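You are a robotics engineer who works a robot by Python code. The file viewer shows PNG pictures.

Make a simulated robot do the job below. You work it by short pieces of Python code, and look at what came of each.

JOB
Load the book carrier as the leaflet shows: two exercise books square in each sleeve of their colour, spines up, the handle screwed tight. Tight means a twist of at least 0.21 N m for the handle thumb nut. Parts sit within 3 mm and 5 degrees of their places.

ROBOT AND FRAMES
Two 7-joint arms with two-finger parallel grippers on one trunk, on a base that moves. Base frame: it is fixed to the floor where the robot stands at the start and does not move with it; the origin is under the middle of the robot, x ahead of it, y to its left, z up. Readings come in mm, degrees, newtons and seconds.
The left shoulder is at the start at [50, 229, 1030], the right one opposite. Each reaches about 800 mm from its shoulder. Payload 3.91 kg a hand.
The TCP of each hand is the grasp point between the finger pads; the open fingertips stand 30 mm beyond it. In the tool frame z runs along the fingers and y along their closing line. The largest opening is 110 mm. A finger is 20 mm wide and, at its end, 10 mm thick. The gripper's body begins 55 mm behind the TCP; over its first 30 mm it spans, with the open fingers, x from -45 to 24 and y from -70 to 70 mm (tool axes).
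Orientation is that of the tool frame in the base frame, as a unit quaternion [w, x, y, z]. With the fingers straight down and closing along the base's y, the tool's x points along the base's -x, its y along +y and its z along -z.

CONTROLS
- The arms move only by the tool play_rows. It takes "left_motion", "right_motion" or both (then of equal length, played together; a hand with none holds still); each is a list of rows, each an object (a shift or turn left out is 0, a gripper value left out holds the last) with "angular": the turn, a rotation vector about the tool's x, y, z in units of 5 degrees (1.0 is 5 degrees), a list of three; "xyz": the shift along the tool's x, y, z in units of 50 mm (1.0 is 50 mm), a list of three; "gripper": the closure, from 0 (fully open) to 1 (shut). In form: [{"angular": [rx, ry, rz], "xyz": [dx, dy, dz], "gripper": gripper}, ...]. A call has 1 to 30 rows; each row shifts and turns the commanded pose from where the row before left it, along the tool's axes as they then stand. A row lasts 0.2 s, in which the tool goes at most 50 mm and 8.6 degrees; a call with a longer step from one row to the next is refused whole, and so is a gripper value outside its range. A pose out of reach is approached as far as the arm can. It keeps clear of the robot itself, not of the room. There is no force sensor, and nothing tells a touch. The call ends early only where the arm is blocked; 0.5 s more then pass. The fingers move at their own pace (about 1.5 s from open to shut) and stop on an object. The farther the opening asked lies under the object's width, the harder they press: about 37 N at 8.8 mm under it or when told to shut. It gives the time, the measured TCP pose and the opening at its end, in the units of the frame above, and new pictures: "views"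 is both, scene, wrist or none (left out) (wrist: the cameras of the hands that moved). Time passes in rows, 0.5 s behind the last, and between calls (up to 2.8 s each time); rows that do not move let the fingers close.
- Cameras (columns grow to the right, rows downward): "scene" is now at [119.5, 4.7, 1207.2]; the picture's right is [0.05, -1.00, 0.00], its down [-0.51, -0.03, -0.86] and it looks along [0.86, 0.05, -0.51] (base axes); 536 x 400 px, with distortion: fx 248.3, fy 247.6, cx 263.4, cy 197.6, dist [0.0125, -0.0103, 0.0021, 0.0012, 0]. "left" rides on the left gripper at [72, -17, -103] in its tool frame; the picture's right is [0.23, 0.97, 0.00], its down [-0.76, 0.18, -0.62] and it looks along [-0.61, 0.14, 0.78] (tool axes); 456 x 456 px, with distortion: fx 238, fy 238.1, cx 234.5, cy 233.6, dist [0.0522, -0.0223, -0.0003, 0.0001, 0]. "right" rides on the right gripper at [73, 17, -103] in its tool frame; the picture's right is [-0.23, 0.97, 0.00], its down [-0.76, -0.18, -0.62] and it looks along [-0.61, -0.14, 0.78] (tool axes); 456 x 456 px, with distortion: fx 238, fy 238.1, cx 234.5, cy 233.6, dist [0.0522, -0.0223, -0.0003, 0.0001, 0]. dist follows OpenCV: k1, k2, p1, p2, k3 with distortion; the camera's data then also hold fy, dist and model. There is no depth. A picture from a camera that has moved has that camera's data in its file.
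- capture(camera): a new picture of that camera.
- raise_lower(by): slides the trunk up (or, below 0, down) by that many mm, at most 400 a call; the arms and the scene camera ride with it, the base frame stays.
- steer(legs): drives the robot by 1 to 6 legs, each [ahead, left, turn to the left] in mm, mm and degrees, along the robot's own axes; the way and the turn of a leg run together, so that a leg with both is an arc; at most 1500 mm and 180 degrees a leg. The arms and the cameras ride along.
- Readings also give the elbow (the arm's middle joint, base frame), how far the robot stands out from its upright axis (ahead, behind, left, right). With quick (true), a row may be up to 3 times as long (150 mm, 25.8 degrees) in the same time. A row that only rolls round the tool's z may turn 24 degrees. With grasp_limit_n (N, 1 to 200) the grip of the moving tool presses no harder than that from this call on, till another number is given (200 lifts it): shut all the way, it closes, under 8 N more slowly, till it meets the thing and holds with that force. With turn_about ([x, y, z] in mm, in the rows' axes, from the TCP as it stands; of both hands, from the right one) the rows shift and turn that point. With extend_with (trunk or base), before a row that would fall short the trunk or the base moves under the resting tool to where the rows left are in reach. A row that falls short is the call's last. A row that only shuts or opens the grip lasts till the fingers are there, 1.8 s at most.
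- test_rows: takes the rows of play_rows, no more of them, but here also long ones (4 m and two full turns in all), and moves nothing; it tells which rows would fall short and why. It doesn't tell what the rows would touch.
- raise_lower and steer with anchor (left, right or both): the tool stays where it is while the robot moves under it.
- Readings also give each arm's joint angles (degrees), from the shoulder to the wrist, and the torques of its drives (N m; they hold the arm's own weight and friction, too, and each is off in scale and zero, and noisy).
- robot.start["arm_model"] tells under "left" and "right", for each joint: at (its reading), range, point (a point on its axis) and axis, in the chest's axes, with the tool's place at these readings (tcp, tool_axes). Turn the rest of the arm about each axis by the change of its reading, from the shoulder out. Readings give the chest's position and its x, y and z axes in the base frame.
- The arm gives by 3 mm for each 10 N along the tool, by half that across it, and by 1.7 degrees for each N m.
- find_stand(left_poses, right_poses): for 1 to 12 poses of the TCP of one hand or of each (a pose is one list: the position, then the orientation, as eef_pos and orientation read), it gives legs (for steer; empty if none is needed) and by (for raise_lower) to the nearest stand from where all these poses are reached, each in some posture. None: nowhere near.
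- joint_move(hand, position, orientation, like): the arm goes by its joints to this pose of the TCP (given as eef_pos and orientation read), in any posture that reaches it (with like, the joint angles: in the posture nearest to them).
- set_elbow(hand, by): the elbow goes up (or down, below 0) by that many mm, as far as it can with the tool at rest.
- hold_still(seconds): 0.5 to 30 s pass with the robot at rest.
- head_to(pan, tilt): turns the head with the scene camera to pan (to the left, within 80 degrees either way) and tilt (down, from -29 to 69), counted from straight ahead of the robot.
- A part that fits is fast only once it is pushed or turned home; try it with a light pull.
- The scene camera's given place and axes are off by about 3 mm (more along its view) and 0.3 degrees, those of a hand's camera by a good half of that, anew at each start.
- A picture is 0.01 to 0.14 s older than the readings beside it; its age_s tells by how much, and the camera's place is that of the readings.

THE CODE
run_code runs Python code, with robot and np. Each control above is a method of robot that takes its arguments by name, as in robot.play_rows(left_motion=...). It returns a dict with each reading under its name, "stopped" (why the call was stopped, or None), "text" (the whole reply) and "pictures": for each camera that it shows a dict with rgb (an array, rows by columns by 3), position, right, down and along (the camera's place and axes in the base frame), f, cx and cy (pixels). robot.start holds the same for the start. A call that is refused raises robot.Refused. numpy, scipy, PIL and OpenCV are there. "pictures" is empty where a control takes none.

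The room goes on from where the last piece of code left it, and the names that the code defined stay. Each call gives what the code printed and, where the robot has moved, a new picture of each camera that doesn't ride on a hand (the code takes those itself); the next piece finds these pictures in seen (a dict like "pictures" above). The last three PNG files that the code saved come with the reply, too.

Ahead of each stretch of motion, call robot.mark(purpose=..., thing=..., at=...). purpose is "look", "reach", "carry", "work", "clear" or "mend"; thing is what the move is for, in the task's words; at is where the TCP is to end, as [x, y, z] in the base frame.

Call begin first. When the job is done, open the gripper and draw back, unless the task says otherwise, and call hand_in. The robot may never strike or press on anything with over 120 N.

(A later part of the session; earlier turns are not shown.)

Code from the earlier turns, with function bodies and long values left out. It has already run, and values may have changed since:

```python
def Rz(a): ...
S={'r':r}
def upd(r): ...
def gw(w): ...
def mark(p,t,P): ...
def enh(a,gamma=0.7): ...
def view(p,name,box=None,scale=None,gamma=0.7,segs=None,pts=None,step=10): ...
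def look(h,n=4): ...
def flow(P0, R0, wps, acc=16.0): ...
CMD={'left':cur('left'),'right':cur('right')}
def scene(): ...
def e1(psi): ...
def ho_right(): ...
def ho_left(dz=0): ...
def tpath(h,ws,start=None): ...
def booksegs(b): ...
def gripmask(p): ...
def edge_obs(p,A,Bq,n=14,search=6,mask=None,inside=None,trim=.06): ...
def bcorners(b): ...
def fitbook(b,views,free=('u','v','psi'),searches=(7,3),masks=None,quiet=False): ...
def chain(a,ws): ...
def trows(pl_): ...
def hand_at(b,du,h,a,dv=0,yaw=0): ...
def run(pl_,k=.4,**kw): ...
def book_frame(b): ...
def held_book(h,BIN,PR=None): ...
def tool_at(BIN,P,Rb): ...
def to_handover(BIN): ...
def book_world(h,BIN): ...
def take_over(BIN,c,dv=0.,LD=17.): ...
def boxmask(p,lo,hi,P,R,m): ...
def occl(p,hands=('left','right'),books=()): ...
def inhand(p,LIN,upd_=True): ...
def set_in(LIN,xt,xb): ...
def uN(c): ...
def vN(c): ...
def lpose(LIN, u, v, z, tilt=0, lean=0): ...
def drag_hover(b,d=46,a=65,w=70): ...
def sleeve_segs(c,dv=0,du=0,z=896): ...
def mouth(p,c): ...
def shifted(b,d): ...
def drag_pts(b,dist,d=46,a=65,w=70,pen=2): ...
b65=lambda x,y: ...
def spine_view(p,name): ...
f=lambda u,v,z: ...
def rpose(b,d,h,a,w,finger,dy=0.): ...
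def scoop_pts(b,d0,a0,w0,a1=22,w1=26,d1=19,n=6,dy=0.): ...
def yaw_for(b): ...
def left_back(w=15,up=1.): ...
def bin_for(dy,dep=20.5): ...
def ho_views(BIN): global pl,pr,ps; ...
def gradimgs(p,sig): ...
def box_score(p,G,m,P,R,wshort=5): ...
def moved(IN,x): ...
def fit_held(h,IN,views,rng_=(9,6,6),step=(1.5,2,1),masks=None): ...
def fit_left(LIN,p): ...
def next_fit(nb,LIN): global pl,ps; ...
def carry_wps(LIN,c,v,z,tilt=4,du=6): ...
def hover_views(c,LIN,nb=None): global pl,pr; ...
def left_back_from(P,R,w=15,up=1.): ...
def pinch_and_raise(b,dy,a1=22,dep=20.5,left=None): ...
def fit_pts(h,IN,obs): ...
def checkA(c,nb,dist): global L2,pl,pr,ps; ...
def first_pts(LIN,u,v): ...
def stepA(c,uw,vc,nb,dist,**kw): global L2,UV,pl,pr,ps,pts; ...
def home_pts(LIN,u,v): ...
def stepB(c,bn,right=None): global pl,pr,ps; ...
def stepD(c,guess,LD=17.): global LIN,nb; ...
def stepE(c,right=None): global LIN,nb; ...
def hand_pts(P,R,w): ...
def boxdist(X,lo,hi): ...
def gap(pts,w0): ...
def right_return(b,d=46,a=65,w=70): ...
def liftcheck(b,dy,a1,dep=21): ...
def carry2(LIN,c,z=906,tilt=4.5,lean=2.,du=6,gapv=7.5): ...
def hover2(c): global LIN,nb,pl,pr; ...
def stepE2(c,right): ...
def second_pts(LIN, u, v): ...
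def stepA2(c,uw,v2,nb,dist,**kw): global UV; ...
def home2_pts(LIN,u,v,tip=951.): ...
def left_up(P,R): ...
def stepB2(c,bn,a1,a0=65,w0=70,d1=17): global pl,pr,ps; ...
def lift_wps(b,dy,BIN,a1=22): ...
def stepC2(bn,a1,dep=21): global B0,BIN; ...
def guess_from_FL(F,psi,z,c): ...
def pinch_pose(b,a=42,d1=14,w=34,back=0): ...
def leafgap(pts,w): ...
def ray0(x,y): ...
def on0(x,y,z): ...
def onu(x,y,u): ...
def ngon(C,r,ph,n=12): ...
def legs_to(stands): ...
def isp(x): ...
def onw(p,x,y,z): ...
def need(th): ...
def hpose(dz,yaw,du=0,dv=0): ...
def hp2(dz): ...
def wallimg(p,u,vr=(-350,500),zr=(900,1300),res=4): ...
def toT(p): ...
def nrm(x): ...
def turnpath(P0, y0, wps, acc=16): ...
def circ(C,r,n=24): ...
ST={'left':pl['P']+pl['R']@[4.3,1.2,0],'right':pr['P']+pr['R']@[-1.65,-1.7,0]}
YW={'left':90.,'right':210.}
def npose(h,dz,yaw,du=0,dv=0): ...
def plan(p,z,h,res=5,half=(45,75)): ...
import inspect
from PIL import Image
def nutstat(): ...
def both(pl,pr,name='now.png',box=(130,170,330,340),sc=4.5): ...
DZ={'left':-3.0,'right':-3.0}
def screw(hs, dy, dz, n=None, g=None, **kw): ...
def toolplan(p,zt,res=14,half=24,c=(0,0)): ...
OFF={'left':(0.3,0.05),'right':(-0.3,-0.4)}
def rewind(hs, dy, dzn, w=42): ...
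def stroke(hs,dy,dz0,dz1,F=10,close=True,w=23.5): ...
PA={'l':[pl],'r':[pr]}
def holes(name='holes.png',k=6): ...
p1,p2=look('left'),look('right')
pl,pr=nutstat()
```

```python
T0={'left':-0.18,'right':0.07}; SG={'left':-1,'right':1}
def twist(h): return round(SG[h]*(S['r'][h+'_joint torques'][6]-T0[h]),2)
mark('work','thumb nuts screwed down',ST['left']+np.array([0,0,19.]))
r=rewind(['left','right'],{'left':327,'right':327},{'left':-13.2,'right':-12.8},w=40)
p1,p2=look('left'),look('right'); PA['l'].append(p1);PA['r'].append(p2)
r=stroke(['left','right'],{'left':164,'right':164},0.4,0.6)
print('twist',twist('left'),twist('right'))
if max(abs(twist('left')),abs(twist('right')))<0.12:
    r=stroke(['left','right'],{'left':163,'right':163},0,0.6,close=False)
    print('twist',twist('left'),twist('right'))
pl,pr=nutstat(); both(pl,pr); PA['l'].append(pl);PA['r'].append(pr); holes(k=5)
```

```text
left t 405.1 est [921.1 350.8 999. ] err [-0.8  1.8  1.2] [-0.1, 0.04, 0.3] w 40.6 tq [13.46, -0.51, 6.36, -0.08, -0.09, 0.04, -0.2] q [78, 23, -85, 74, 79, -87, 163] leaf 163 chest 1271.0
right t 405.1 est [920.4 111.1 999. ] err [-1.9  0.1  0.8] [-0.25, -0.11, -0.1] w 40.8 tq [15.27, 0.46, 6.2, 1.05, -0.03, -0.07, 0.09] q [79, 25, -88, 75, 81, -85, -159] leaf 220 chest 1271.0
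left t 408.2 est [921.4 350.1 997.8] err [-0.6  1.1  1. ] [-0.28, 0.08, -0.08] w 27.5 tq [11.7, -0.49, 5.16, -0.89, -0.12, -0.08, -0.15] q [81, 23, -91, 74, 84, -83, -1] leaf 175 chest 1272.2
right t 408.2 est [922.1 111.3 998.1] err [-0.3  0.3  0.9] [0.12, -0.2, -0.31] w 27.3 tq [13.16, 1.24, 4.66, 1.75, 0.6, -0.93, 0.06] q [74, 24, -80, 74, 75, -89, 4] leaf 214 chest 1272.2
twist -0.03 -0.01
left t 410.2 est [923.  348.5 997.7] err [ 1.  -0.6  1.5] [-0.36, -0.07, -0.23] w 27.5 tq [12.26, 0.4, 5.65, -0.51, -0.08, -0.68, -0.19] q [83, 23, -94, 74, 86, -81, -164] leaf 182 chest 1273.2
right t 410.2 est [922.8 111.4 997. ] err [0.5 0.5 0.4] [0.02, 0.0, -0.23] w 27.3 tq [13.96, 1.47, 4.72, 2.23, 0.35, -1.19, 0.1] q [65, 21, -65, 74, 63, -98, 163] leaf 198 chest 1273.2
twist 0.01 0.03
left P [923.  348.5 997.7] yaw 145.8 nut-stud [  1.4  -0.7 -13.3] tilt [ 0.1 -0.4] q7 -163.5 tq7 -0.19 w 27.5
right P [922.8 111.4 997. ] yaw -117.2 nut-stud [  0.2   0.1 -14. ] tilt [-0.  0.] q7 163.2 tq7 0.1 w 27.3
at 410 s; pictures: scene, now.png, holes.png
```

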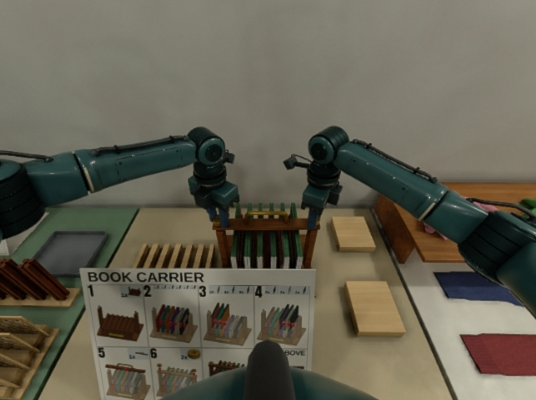

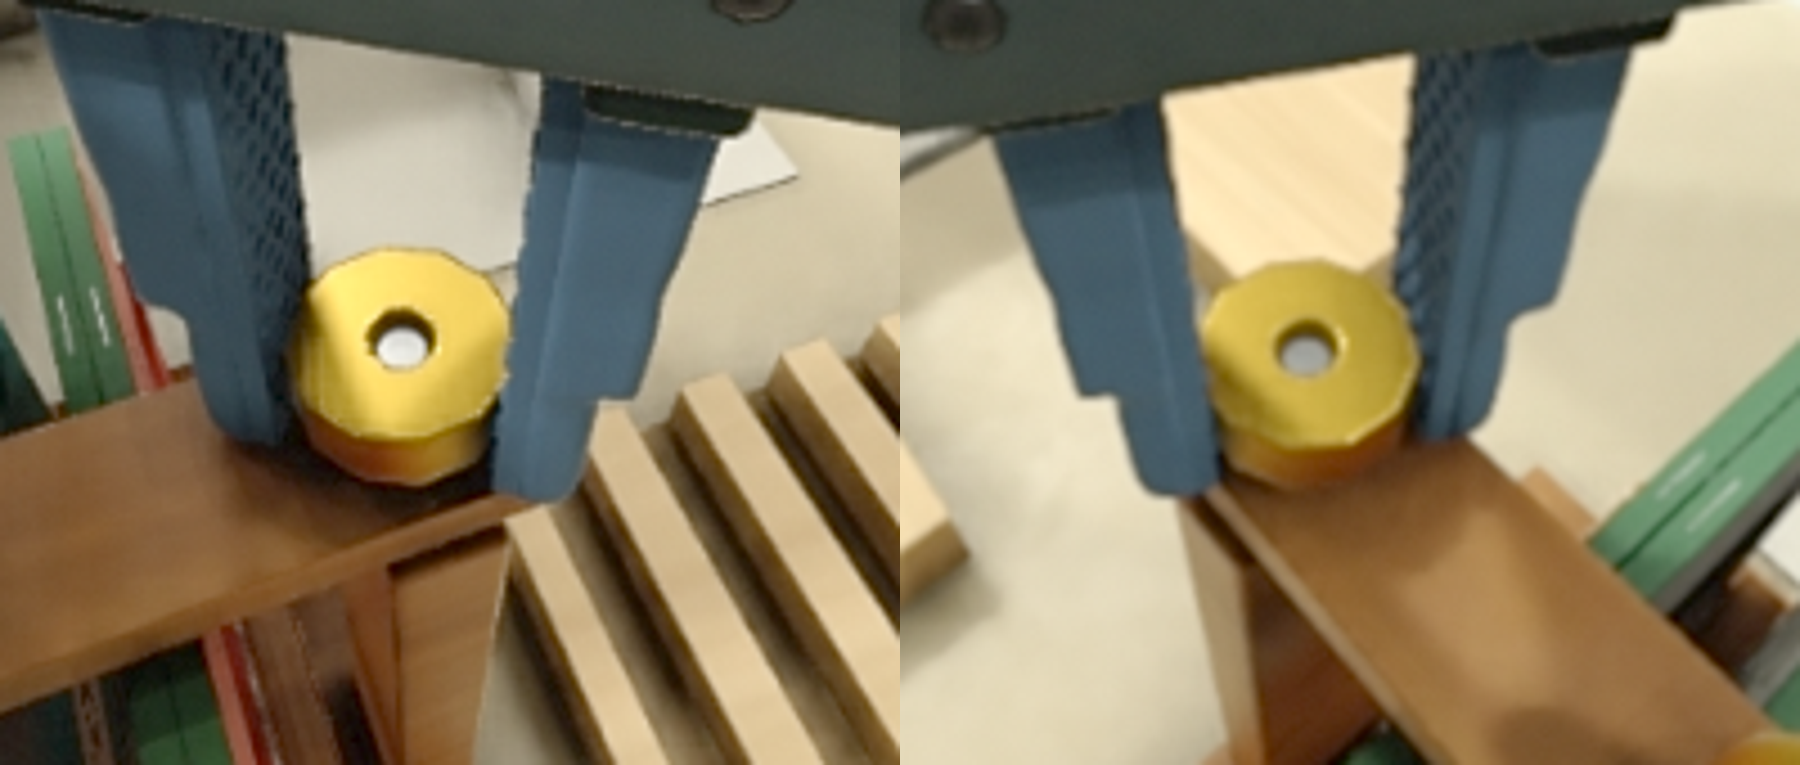

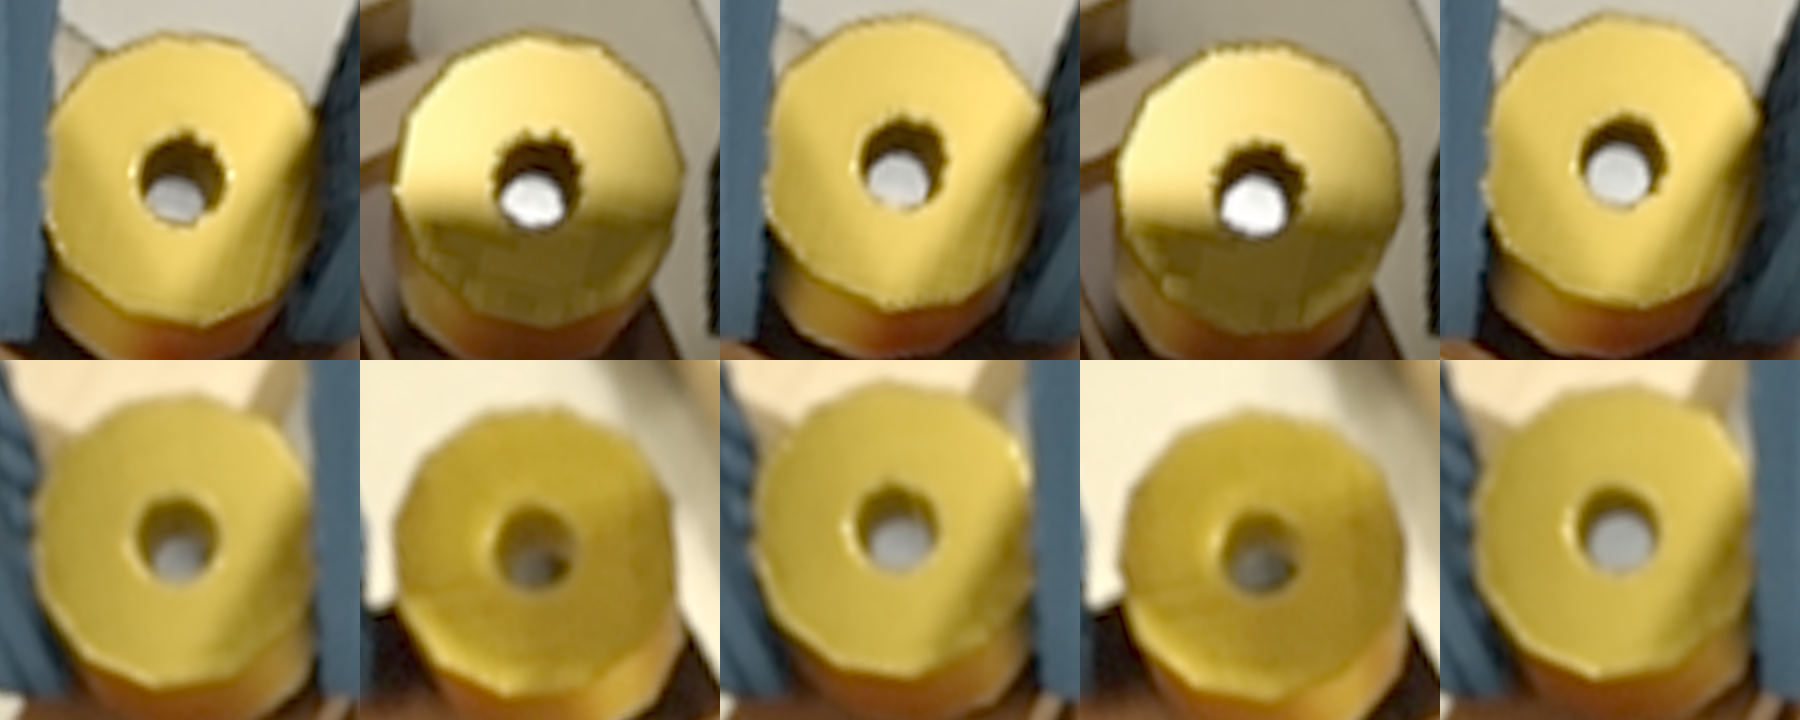

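```python
from scipy.ndimage import map_coordinates, gaussian_filter
from scipy.optimize import minimize
def phase(p,show=None):
    res=10;half=20
    a=toolplan(p,17.,res=res,half=half); a=gaussian_filter(np.log(a.clip(0,255)+15),(1.5,1.5,0))
    th=np.radians(np.arange(0,360,1.5))
    def samp(x,y): return np.stack([map_coordinates(a[...,c],[(x+half)*res,(y+half)*res],order=1,mode='nearest') for c in range(3)],-1)
    def score(z):
        cx,cy,Rr,ph=z; d=(th-np.radians(ph)+np.pi/12)%(np.pi/6)-np.pi/12; rr=Rr/np.cos(d); n=th-d
        x=cx+rr*np.cos(th); y=cy+rr*np.sin(th); e=0.3
        g=np.linalg.norm(samp(x-e*np.cos(n),y-e*np.sin(n))-samp(x+e*np.cos(n),y+e*np.sin(n)),axis=1)
        return -np.sqrt(g).mean()
    best=[]
    for ph in range(0,30,5):
        for cx in(-1.5,-.5,.5,1.5):
            o=minimize(score,[cx,0,14.0,ph],method='Nelder-Mead',options=dict(initial_simplex=np.array([cx,0,14.0,ph])+np.vstack([np.zeros(4),np.diag([.5,.5,.3,3])]),xatol=.02,fatol=1e-4)); best.append((o.fun,o.x))
    f,x=min(best,key=lambda t:t[0]); return np.round([x[0],x[1],x[2],x[3]%30],2)
for key in 'lr':
    for p in PA[key]:
        yw=np.degrees(np.arctan2(-p['R'][1,0],-p['R'][0,0])); ph=phase(p)
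        print(key,'yaw %.1f'%yw,ph,'world phase %.1f'%((yw-ph[3])%30))
```

```text
l yaw 113.3 [ 0.9  0.1 14.  20.7] world phase 2.7
l yaw -52.3 [-0.1  0.1 14.5 22.1] world phase 15.6
l yaw 145.9 [-0.4  0.4 14.4 22.2] world phase 3.7
l yaw 113.2 [ 0.2  0.  14.1 19.5] world phase 3.7
l yaw 145.9 [-2.1  0.5 14.5  7.3] world phase 18.6
l yaw 113.3 [ 1.   0.  14.   5.2] world phase 18.1
l yaw 145.8 [-1.7  0.3 14.  21.4] world phase 4.4
r yaw -149.8 [ 1.3 -0.9 14.1 17.9] world phase 12.3
r yaw 44.7 [-0.6 -0.4 14.   6.7] world phase 8.0
r yaw -117.3 [ 0.  -0.5 14.4  5.2] world phase 27.6
r yaw -149.9 [ 1.2 -0.6 14.2  4. ] world phase 26.1
r yaw -117.4 [-1.2 -0.6 14.4 21.4] world phase 11.1
r yaw -150.1 [ 1.6  0.1 14.2 18.5] world phase 11.4
r yaw -117.2 [-1.  -0.5 14.4  6.5] world phase 26.3
at 410 s; pictures: none, as the robot has not moved
```

```python
mark('work','thumb nuts screwed tight',ST['left']+np.array([0,0,18.]))
r=rewind(['left','right'],{'left':327,'right':327},{'left':-14.2,'right':-14.0},w=38)
p1,p2=look('left'),look('right'); PA['l'].append(p1);PA['r'].append(p2)
print('phase',phase(p1),phase(p2))
r=upd(robot.play_rows(left_motion=[{'gripper':1}],right_motion=[{'gripper':1}],grasp_limit_n=12))
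print('closed',r['time'],r['left_grip_width'],r['right_grip_width'],twist('left'),twist('right'))
act=['left','right']; used=0
while act and used<320:
    r=stroke(act,{h:81 for h in act},0,0.3,F=12,close=False); used+=81
    print(used,'twist',twist('left'),twist('right'),'phase',[phase(look(h))[3] for h in('left','right')])
    if any(abs(twist(h))>0.1 for h in act): break
pl,pr=nutstat(); both(pl,pr); PA['l'].append(pl);PA['r'].append(pr); holes(k=5)
```

```text
left t 414.3 est [922.  350.2 996.7] err [ 0.1  1.2 -0.1] [-0.11, -0.02, 0.4] w 37.8 tq [13.96, -1.04, 6.71, 0.16, -0.05, 0.05, -0.18] q [77, 23, -84, 74, 79, -87, 163] leaf 161 chest 1271.2
right t 414.3 est [921.6 111.1 997.2] err [-0.8  0.2  0.2] [-0.04, 0.29, 0.05] w 37.4 tq [14.99, 0.13, 6.13, 0.66, -0.06, 0.06, 0.11] q [79, 25, -88, 74, 81, -85, -160] leaf 220 chest 1271.2
phase [ 0.2  0.2 14.2 19.5] [ 0.5  0.  14.2  3.7]
closed 415.2 29.0 29.1 -0.02 0.01
left t 416.7 est [922.5 349.6 997.3] err [0.6 0.6 0.8] [-0.17, 0.03, -0.2] w 29.2 tq [13.68, -0.79, 6.69, -0.11, 0.25, -0.57, -0.16] q [80, 23, -89, 74, 82, -85, 82] leaf 168 chest 1268.1
right t 416.7 est [921.7 111.  996.4] err [-0.6  0.  -0.3] [0.15, 0.16, -0.26] w 28.9 tq [14.72, 1.92, 5.57, 0.06, -0.29, -0.44, 0.11] q [77, 24, -84, 74, 79, -87, -79] leaf 217 chest 1268.1
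81 twist -0.02 0.04 phase [np.float64(18.78), np.float64(1.86)]
left t 418.2 est [921.4 349.7 996.8] err [-0.5  0.6  0.6] [-0.25, 0.33, -0.0] w 27.5 tq [13.39, -0.67, 6.09, -1.38, -0.27, -0.02, -0.05] q [81, 23, -91, 74, 84, -83, 2] leaf 174 chest 1270.5
right t 418.2 est [922.4 111.6 996.5] err [0.1 0.6 0.1] [0.21, -0.17, -0.24] w 27.6 tq [14.17, 1.46, 5.12, 1.41, 0.38, -1.2, 0.03] q [74, 24, -79, 74, 75, -89, 1] leaf 213 chest 1270.5
162 twist -0.13 -0.04 phase [np.float64(7.29), np.float64(21.0)]
left P [921.4 349.7 996.8] yaw -49.0 nut-stud [ -0.4   0.5 -14.2] tilt [-0.3 -0.2] q7 1.5 tq7 -0.05 w 27.5
right P [922.4 111.6 996.5] yaw 47.8 nut-stud [ -0.1   0.3 -14.5] tilt [0.2 0.2] q7 1.4 tq7 0.03 w 27.6
at 418 s; pictures: scene, now.png, holes.png
```

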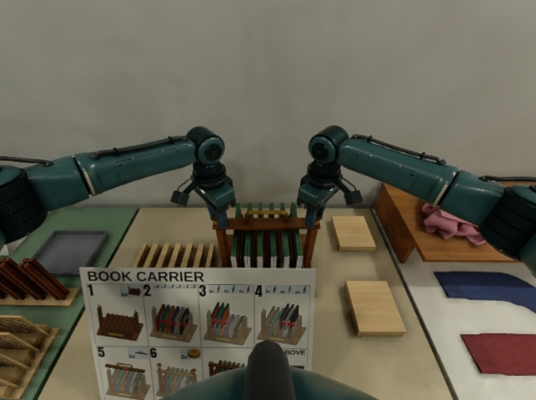

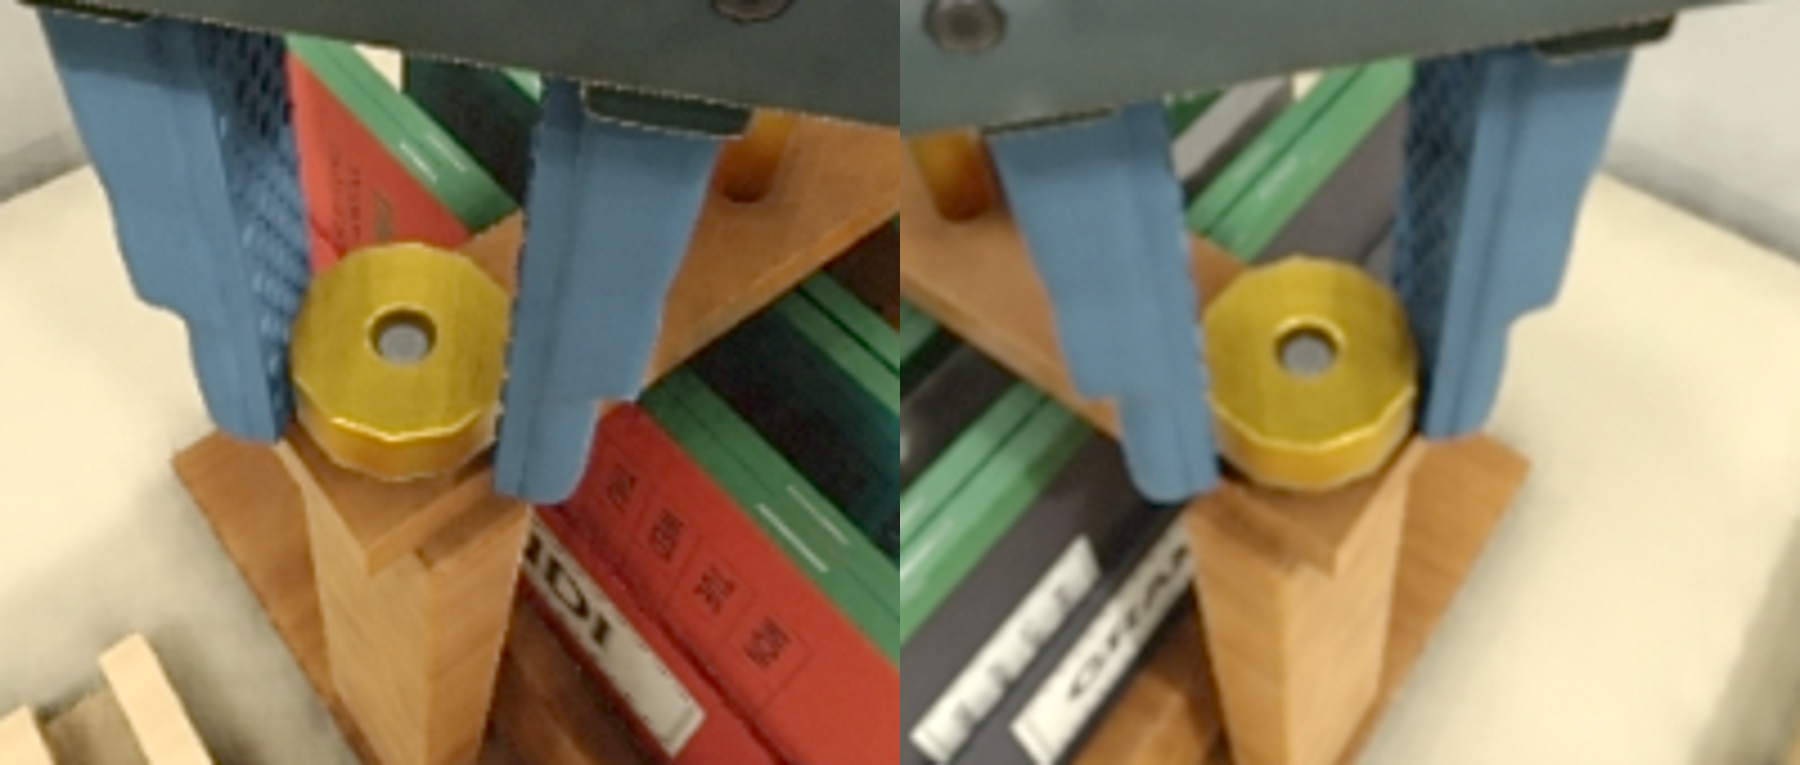

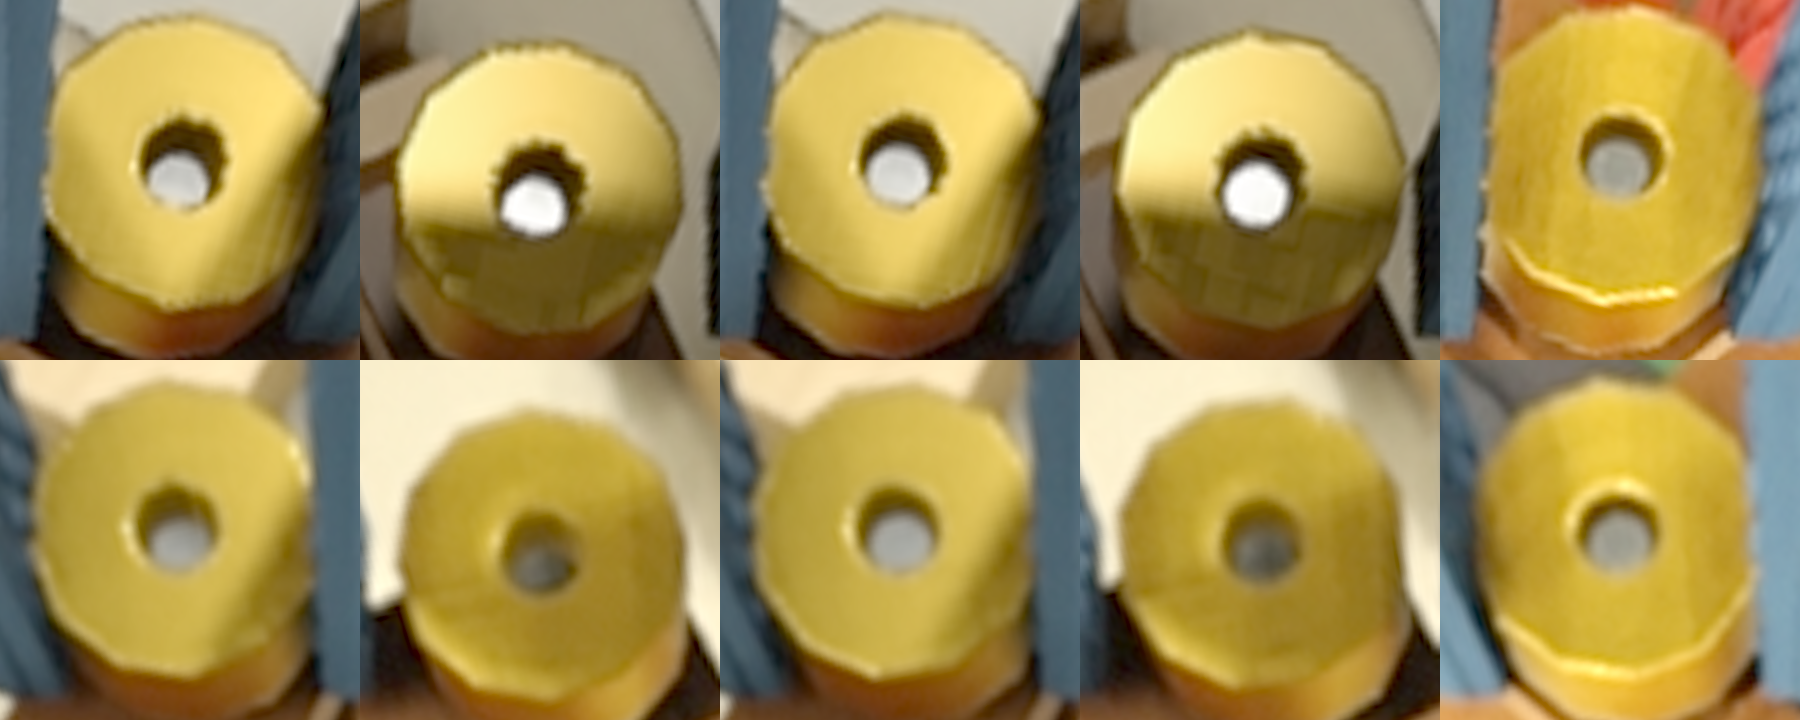

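```python
def st2():
    o=[]
    for h in('left','right'):
        p=look(h); yw=np.degrees(np.arctan2(-p['R'][1,0],-p['R'][0,0])); lag=(yw-YW[h]+180)%360-180
        o.append((h,'twist',twist(h),'lag %.2f'%lag,'w',S['r'][h+'_grip_width'],'phase',float(phase(p)[3])))
    print(o)
r=stroke(['left','right'],{'left':54,'right':54},0,0.2,F=12,close=False,w=20); st2()
```

```text
left t 419.4 est [922.  350.5 996.4] err [0.1 1.4 0.4] [0.02, 0.02, 0.09] w 27.5 tq [12.62, -2.06, 6.87, 0.56, 0.37, 0.29, -0.21] q [82, 23, -93, 74, 84, -82, -52] leaf 177 chest 1270.9
right t 419.4 est [922.6 111.  997.4] err [ 0.3 -0.   1.2] [0.05, -0.18, -0.22] w 27.6 tq [13.48, 1.32, 5.32, 2.35, 0.51, -0.9, 0.14] q [72, 24, -76, 74, 72, -92, 55] leaf 210 chest 1270.9
[('left', 'twist', 0.03, 'lag 0.09', 'w', 27.5, 'phase', 6.91), ('right', 'twist', 0.07, 'lag -0.22', 'w', 27.6, 'phase', 23.24)]
at 419 s; pictures: scene
```

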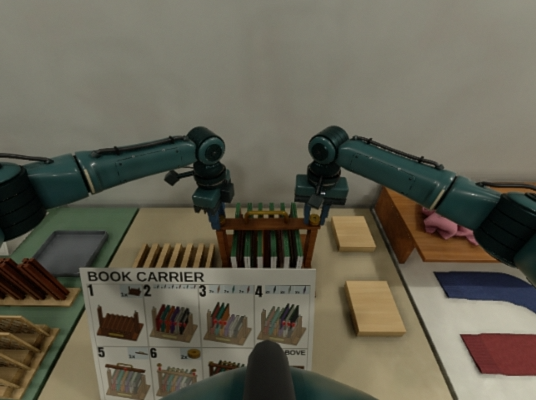

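```python
r=stroke(['left','right'],{'left':54,'right':54},0,0.2,F=12,close=False,w=20); st2()
```

```text
left t 420.5 est [922.6 348.8 996.2] err [ 0.7 -0.2  0.4] [0.07, -0.21, -0.04] w 27.5 tq [12.38, -1.46, 5.95, 0.94, 0.47, -0.29, -0.17] q [82, 23, -93, 74, 84, -82, -106] leaf 177 chest 1269.6
right t 420.5 est [922.6 110.8 996.8] err [ 0.3 -0.1  0.8] [0.16, 0.03, -0.12] w 27.6 tq [13.89, 1.6, 5.25, 2.27, 0.07, -0.48, 0.08] q [69, 23, -72, 75, 69, -94, 108] leaf 205 chest 1269.6
[('left', 'twist', -0.01, 'lag -0.04', 'w', 27.5, 'phase', 6.85), ('right', 'twist', 0.01, 'lag -0.12', 'w', 27.6, 'phase', 22.5)]
at 420 s; pictures: scene
```

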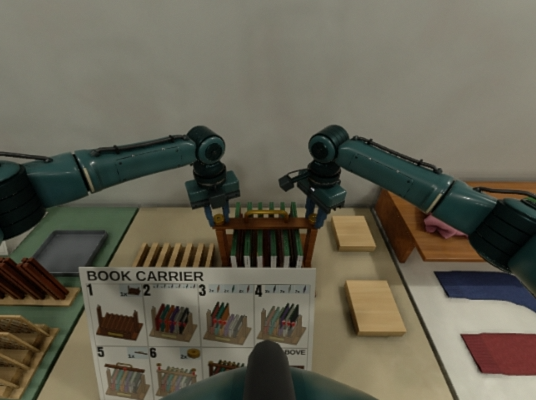

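```python
r=stroke(['left','right'],{'left':57,'right':57},0,0.2,F=12,close=False,w=20); st2()
pl,pr=nutstat(); both(pl,pr); PA['l'].append(pl);PA['r'].append(pr); holes(k=5)
```

```text
left t 421.7 est [921.9 349.6 996.2] err [-0.   0.6  0.6] [-0.2, 0.03, 0.4] w 28.2 tq [13.93, -0.2, 6.6, -1.76, -0.53, 0.06, -0.38] q [83, 23, -95, 73, 86, -81, -163] leaf 182 chest 1271.1
right t 421.7 est [921.5 110.3 995.5] err [-0.8 -0.7 -0.3] [-0.1, -0.09, -0.0] w 29.1 tq [13.7, -0.14, 4.85, 3.04, 0.62, -0.24, 0.23] q [66, 22, -66, 74, 64, -97, 163] leaf 199 chest 1271.1
[('left', 'twist', 0.2, 'lag 0.40', 'w', 28.2, 'phase', 0.92), ('right', 'twist', 0.16, 'lag -0.00', 'w', 29.1, 'phase', 6.88)]
left P [921.9 349.6 996.2] yaw 146.4 nut-stud [  0.3   0.5 -14.8] tilt [-0.  -0.2] q7 -162.9 tq7 -0.38 w 28.2
right P [921.5 110.3 995.5] yaw -117.0 nut-stud [ -1.   -1.2 -15.5] tilt [ 0.1 -0.1] q7 163.3 tq7 0.23 w 29.1
at 422 s; pictures: scene, now.png, holes.png
```

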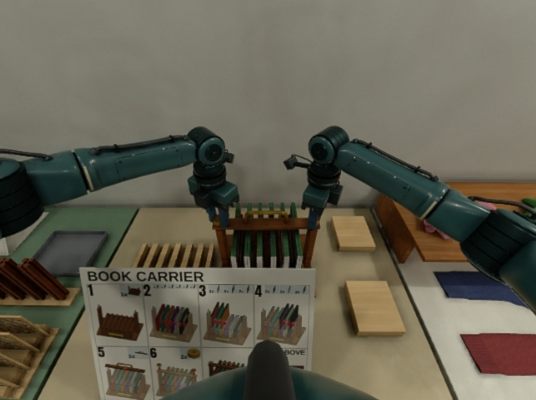

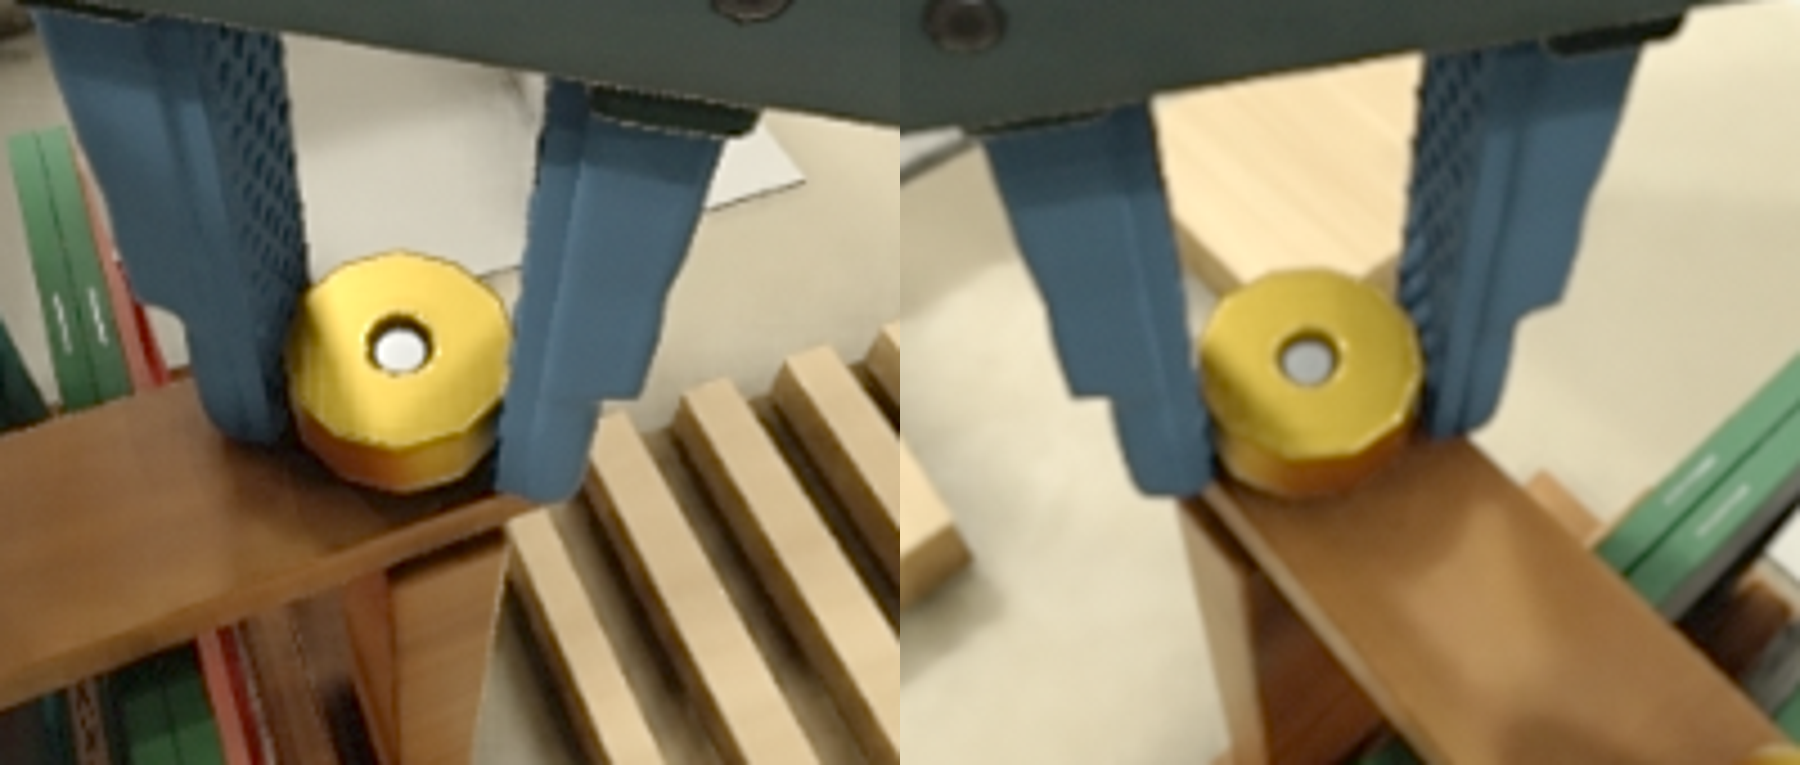

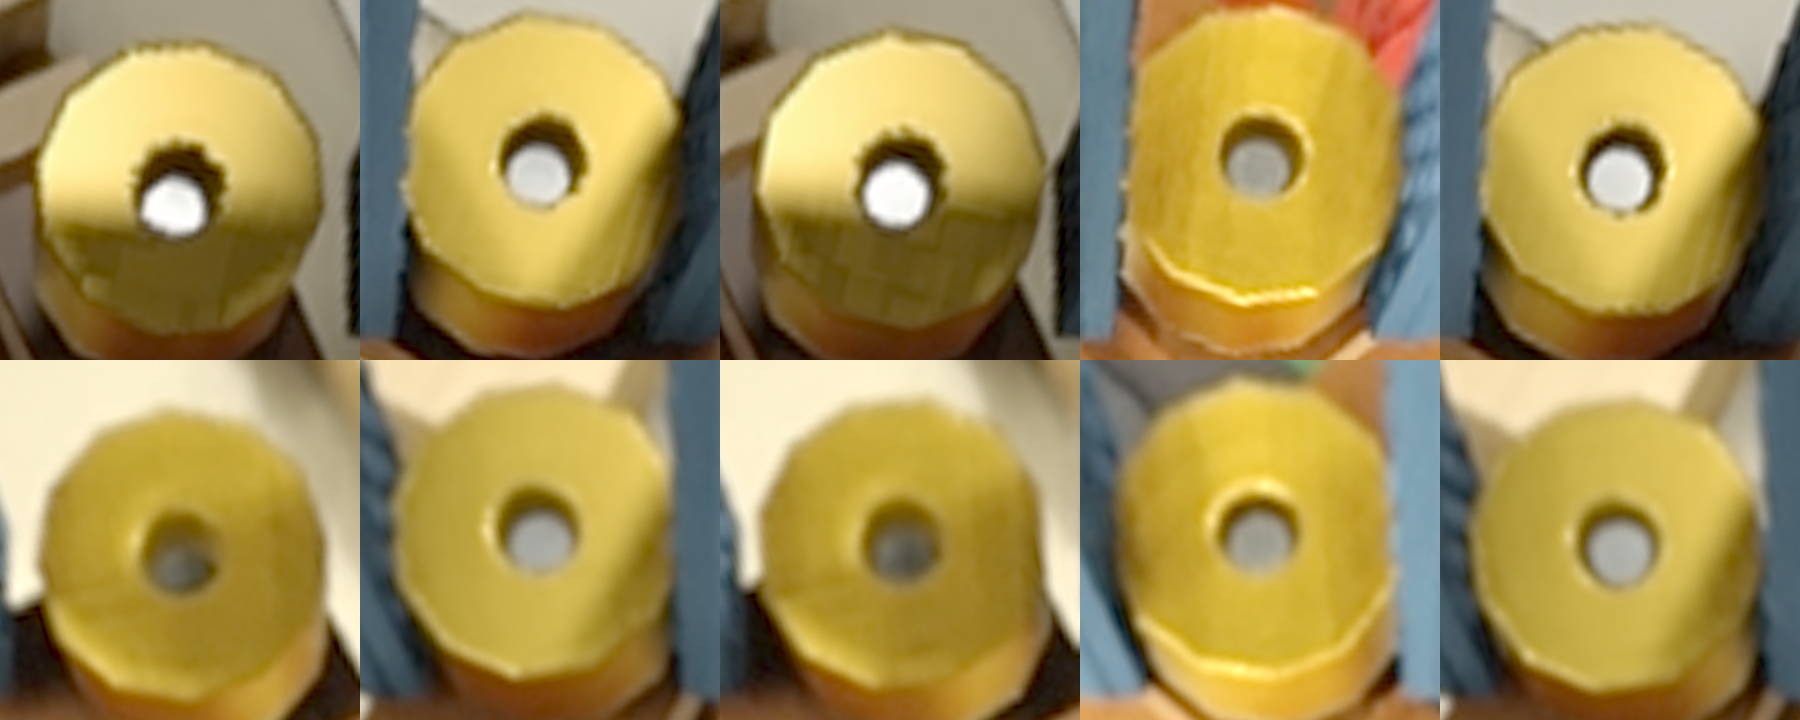

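```python
mark('work','thumb nuts screwed tight',ST['left']+np.array([0,0,18.]))
r=rewind(['left','right'],{'left':96,'right':105.5},{'left':-14.9,'right':-14.9},w=38); st2()
r=upd(robot.play_rows(left_motion=[{'gripper':1}],right_motion=[{'gripper':1}],grasp_limit_n=20)); st2()
r=stroke(['left','right'],{'left':8,'right':8},0,0,F=20,close=False,w=8); st2()
```

```text
left t 424.0 est [921.9 350.5 996.9] err [-0.   1.4  0.8] [-0.22, -0.03, 0.21] w 38.2 tq [13.36, -0.74, 6.57, -0.39, -0.08, 0.08, -0.15] q [82, 23, -92, 74, 84, -82, -67] leaf 177 chest 1270.9
right t 424.0 est [920.8 110.3 997.1] err [-1.6 -0.6  1. ] [-0.09, 0.04, 0.19] w 38.1 tq [14.94, 0.91, 5.62, 1.95, 0.06, 0.01, 0.05] q [72, 24, -76, 75, 72, -92, 60] leaf 209 chest 1270.9
[('left', 'twist', -0.03, 'lag 0.21', 'w', 38.2, 'phase', 7.48), ('right', 'twist', -0.02, 'lag 0.19', 'w', 38.1, 'phase', 23.08)]
[('left', 'twist', -0.06, 'lag 0.29', 'w', 27.4, 'phase', 6.53), ('right', 'twist', -0.13, 'lag 0.09', 'w', 27.1, 'phase', 23.15)]
left t 425.8 est [922.9 350.2 996.6] err [0.9 1.1 0.5] [-0.44, -0.14, 1.22] w 27.8 tq [12.82, -0.29, 6.09, -0.37, 0.02, -0.65, -0.56] q [82, 23, -92, 74, 84, -82, -74] leaf 176 chest 1270.9
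right t 425.8 est [920.  112.1 996.8] err [-2.3  1.1  0.7] [0.05, 0.22, 0.59] w 27.8 tq [14.67, 3.74, 5.82, 1.16, -0.26, -0.7, 0.3] q [71, 24, -74, 75, 71, -92, 67] leaf 208 chest 1270.9
[('left', 'twist', 0.38, 'lag 1.22', 'w', 27.8, 'phase', 3.33), ('right', 'twist', 0.23, 'lag 0.59', 'w', 27.8, 'phase', 18.58)]
at 426 s; pictures: scene
```

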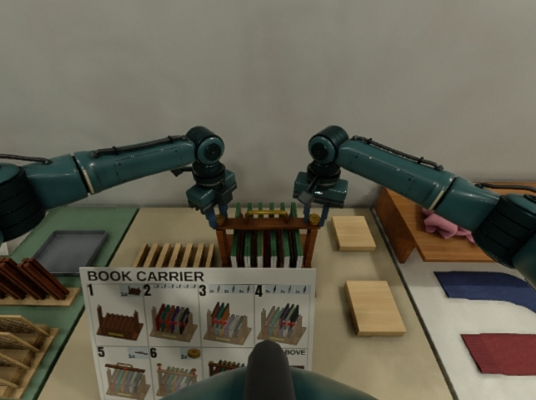

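```python
r=stroke(['right'],{'right':6},0,0,F=24,close=False,w=6); st2()
```

```text
right t 426.5 est [921.3 111.  997.1] err [-1. -0.  1.] [0.16, 0.15, 0.54] w 28.5 tq [14.83, 2.8, 5.82, 1.18, -0.16, -0.34, 0.37] q [71, 23, -74, 74, 71, -93, 73] leaf 209 chest 1270.9
[('left', 'twist', 0.28, 'lag 0.96', 'w', 27.8, 'phase', 3.21), ('right', 'twist', 0.3, 'lag 0.54', 'w', 28.5, 'phase', 12.54)]
at 427 s; pictures: scene
```

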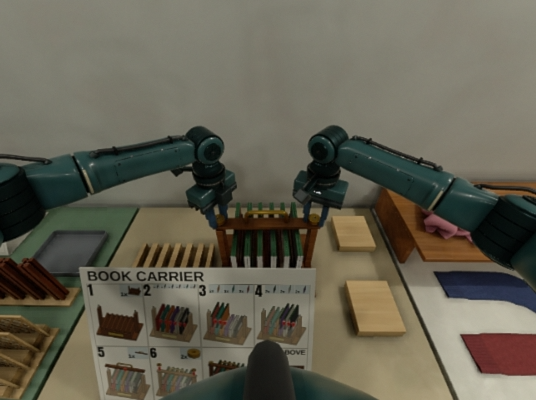

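```python
r=stroke(['left','right'],{'left':4,'right':4},0,0,F=33,close=True,w=4); st2()
pl,pr=nutstat(); both(pl,pr)
```

```text
left t 427.4 est [923.  350.7 996.5] err [1.  1.7 0.4] [-0.3, -0.12, 1.38] w 27.7 tq [12.59, -0.86, 5.55, 0.36, 0.14, -0.66, -0.68] q [82, 23, -92, 73, 84, -82, -78] leaf 177 chest 1270.9
right t 427.4 est [921.3 111.8 996.7] err [-1.   0.8  0.6] [-0.02, 0.05, 0.69] w 28.9 tq [14.05, 2.33, 5.27, 0.67, -0.57, -0.45, 0.39] q [70, 23, -74, 74, 70, -93, 77] leaf 207 chest 1270.9
[('left', 'twist', 0.5, 'lag 1.38', 'w', 27.7, 'phase', 3.1), ('right', 'twist', 0.32, 'lag 0.69', 'w', 28.9, 'phase', 7.51)]
left P [923.  350.7 996.5] yaw -128.6 nut-stud [  1.4   1.6 -14.5] tilt [ 0.1 -0.3] q7 -78.4 tq7 -0.68 w 27.7
right P [921.3 111.8 996.7] yaw -28.8 nut-stud [ -1.3   0.4 -14.3] tilt [-0.1 -0. ] q7 77.1 tq7 0.39 w 28.9
at 427 s; pictures: scene, now.png
```

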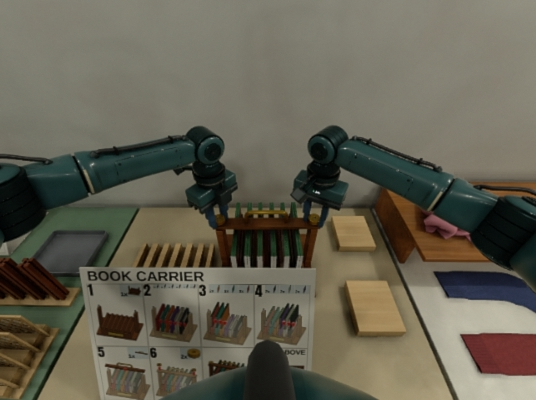

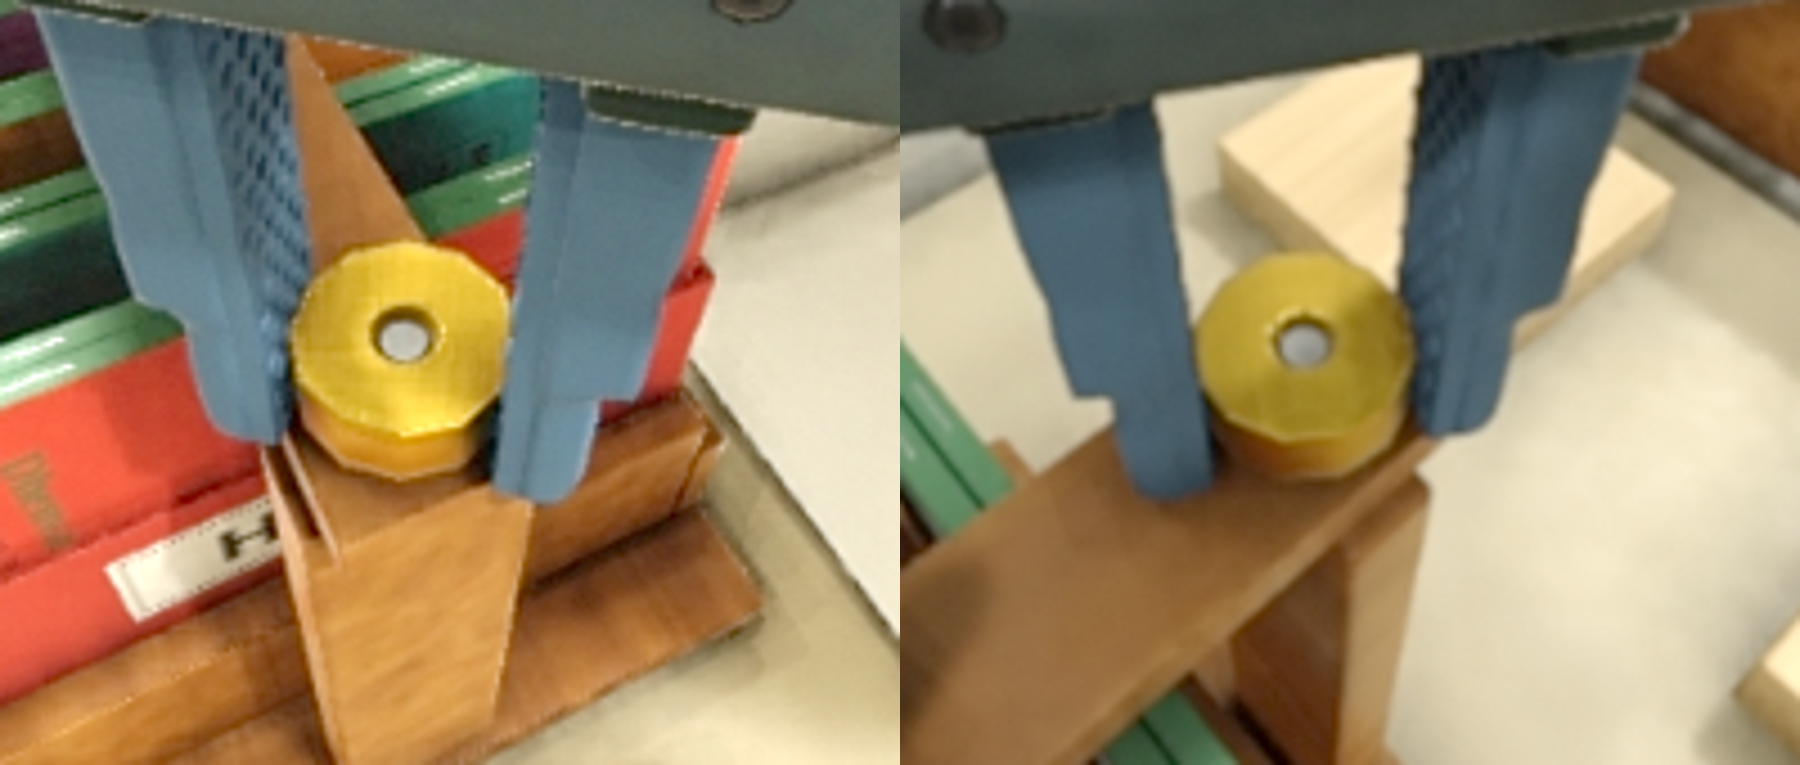

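```python
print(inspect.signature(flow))
END={'left':np.array([915.,425.,1100.]),'right':np.array([905.,40.,1100.])}
mark('clear','thumb nuts and loaded book carrier',END['left'])
pl_={}
for h in END:
    P0,R0=CMD[h]
    pl_[h]=[(P0,R0,gw(56))]+flow(P0,R0,[(P0+[0,0,55],R0,dict(v=25,b=30,g=gw(70))),(END[h],R0,dict(v=35,g=gw(70)))])
    print(h,[np.round(p[0]).tolist() for p in pl_[h]])
r=run(pl_,k=0)
pl,pr=look('left'),look('right'); ps=scene()
im=np.hstack([enh(pl['rgb'],0.7),enh(pr['rgb'],0.7)])
Image.fromarray(im).resize((1824,912),Image.BICUBIC).save('now.png')
view(ps,'sc.png',box=(190,170,350,300),scale=9)
```

```text
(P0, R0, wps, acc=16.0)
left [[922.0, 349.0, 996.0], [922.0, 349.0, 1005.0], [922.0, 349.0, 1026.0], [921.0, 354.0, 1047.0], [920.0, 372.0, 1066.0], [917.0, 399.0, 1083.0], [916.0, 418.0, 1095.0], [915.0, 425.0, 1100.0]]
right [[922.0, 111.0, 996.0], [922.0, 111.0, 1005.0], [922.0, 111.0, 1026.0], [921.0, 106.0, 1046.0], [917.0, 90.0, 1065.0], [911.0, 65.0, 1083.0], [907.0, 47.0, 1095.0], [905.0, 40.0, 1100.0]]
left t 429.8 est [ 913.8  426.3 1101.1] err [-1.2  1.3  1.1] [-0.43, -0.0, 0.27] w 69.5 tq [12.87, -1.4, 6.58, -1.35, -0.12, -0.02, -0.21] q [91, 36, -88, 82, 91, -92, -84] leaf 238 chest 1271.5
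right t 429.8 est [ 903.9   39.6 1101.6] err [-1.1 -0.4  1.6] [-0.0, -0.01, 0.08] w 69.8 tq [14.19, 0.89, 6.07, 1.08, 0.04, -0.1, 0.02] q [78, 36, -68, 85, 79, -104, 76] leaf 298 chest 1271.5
at 430 s; pictures: scene, now.png, sc.png
```

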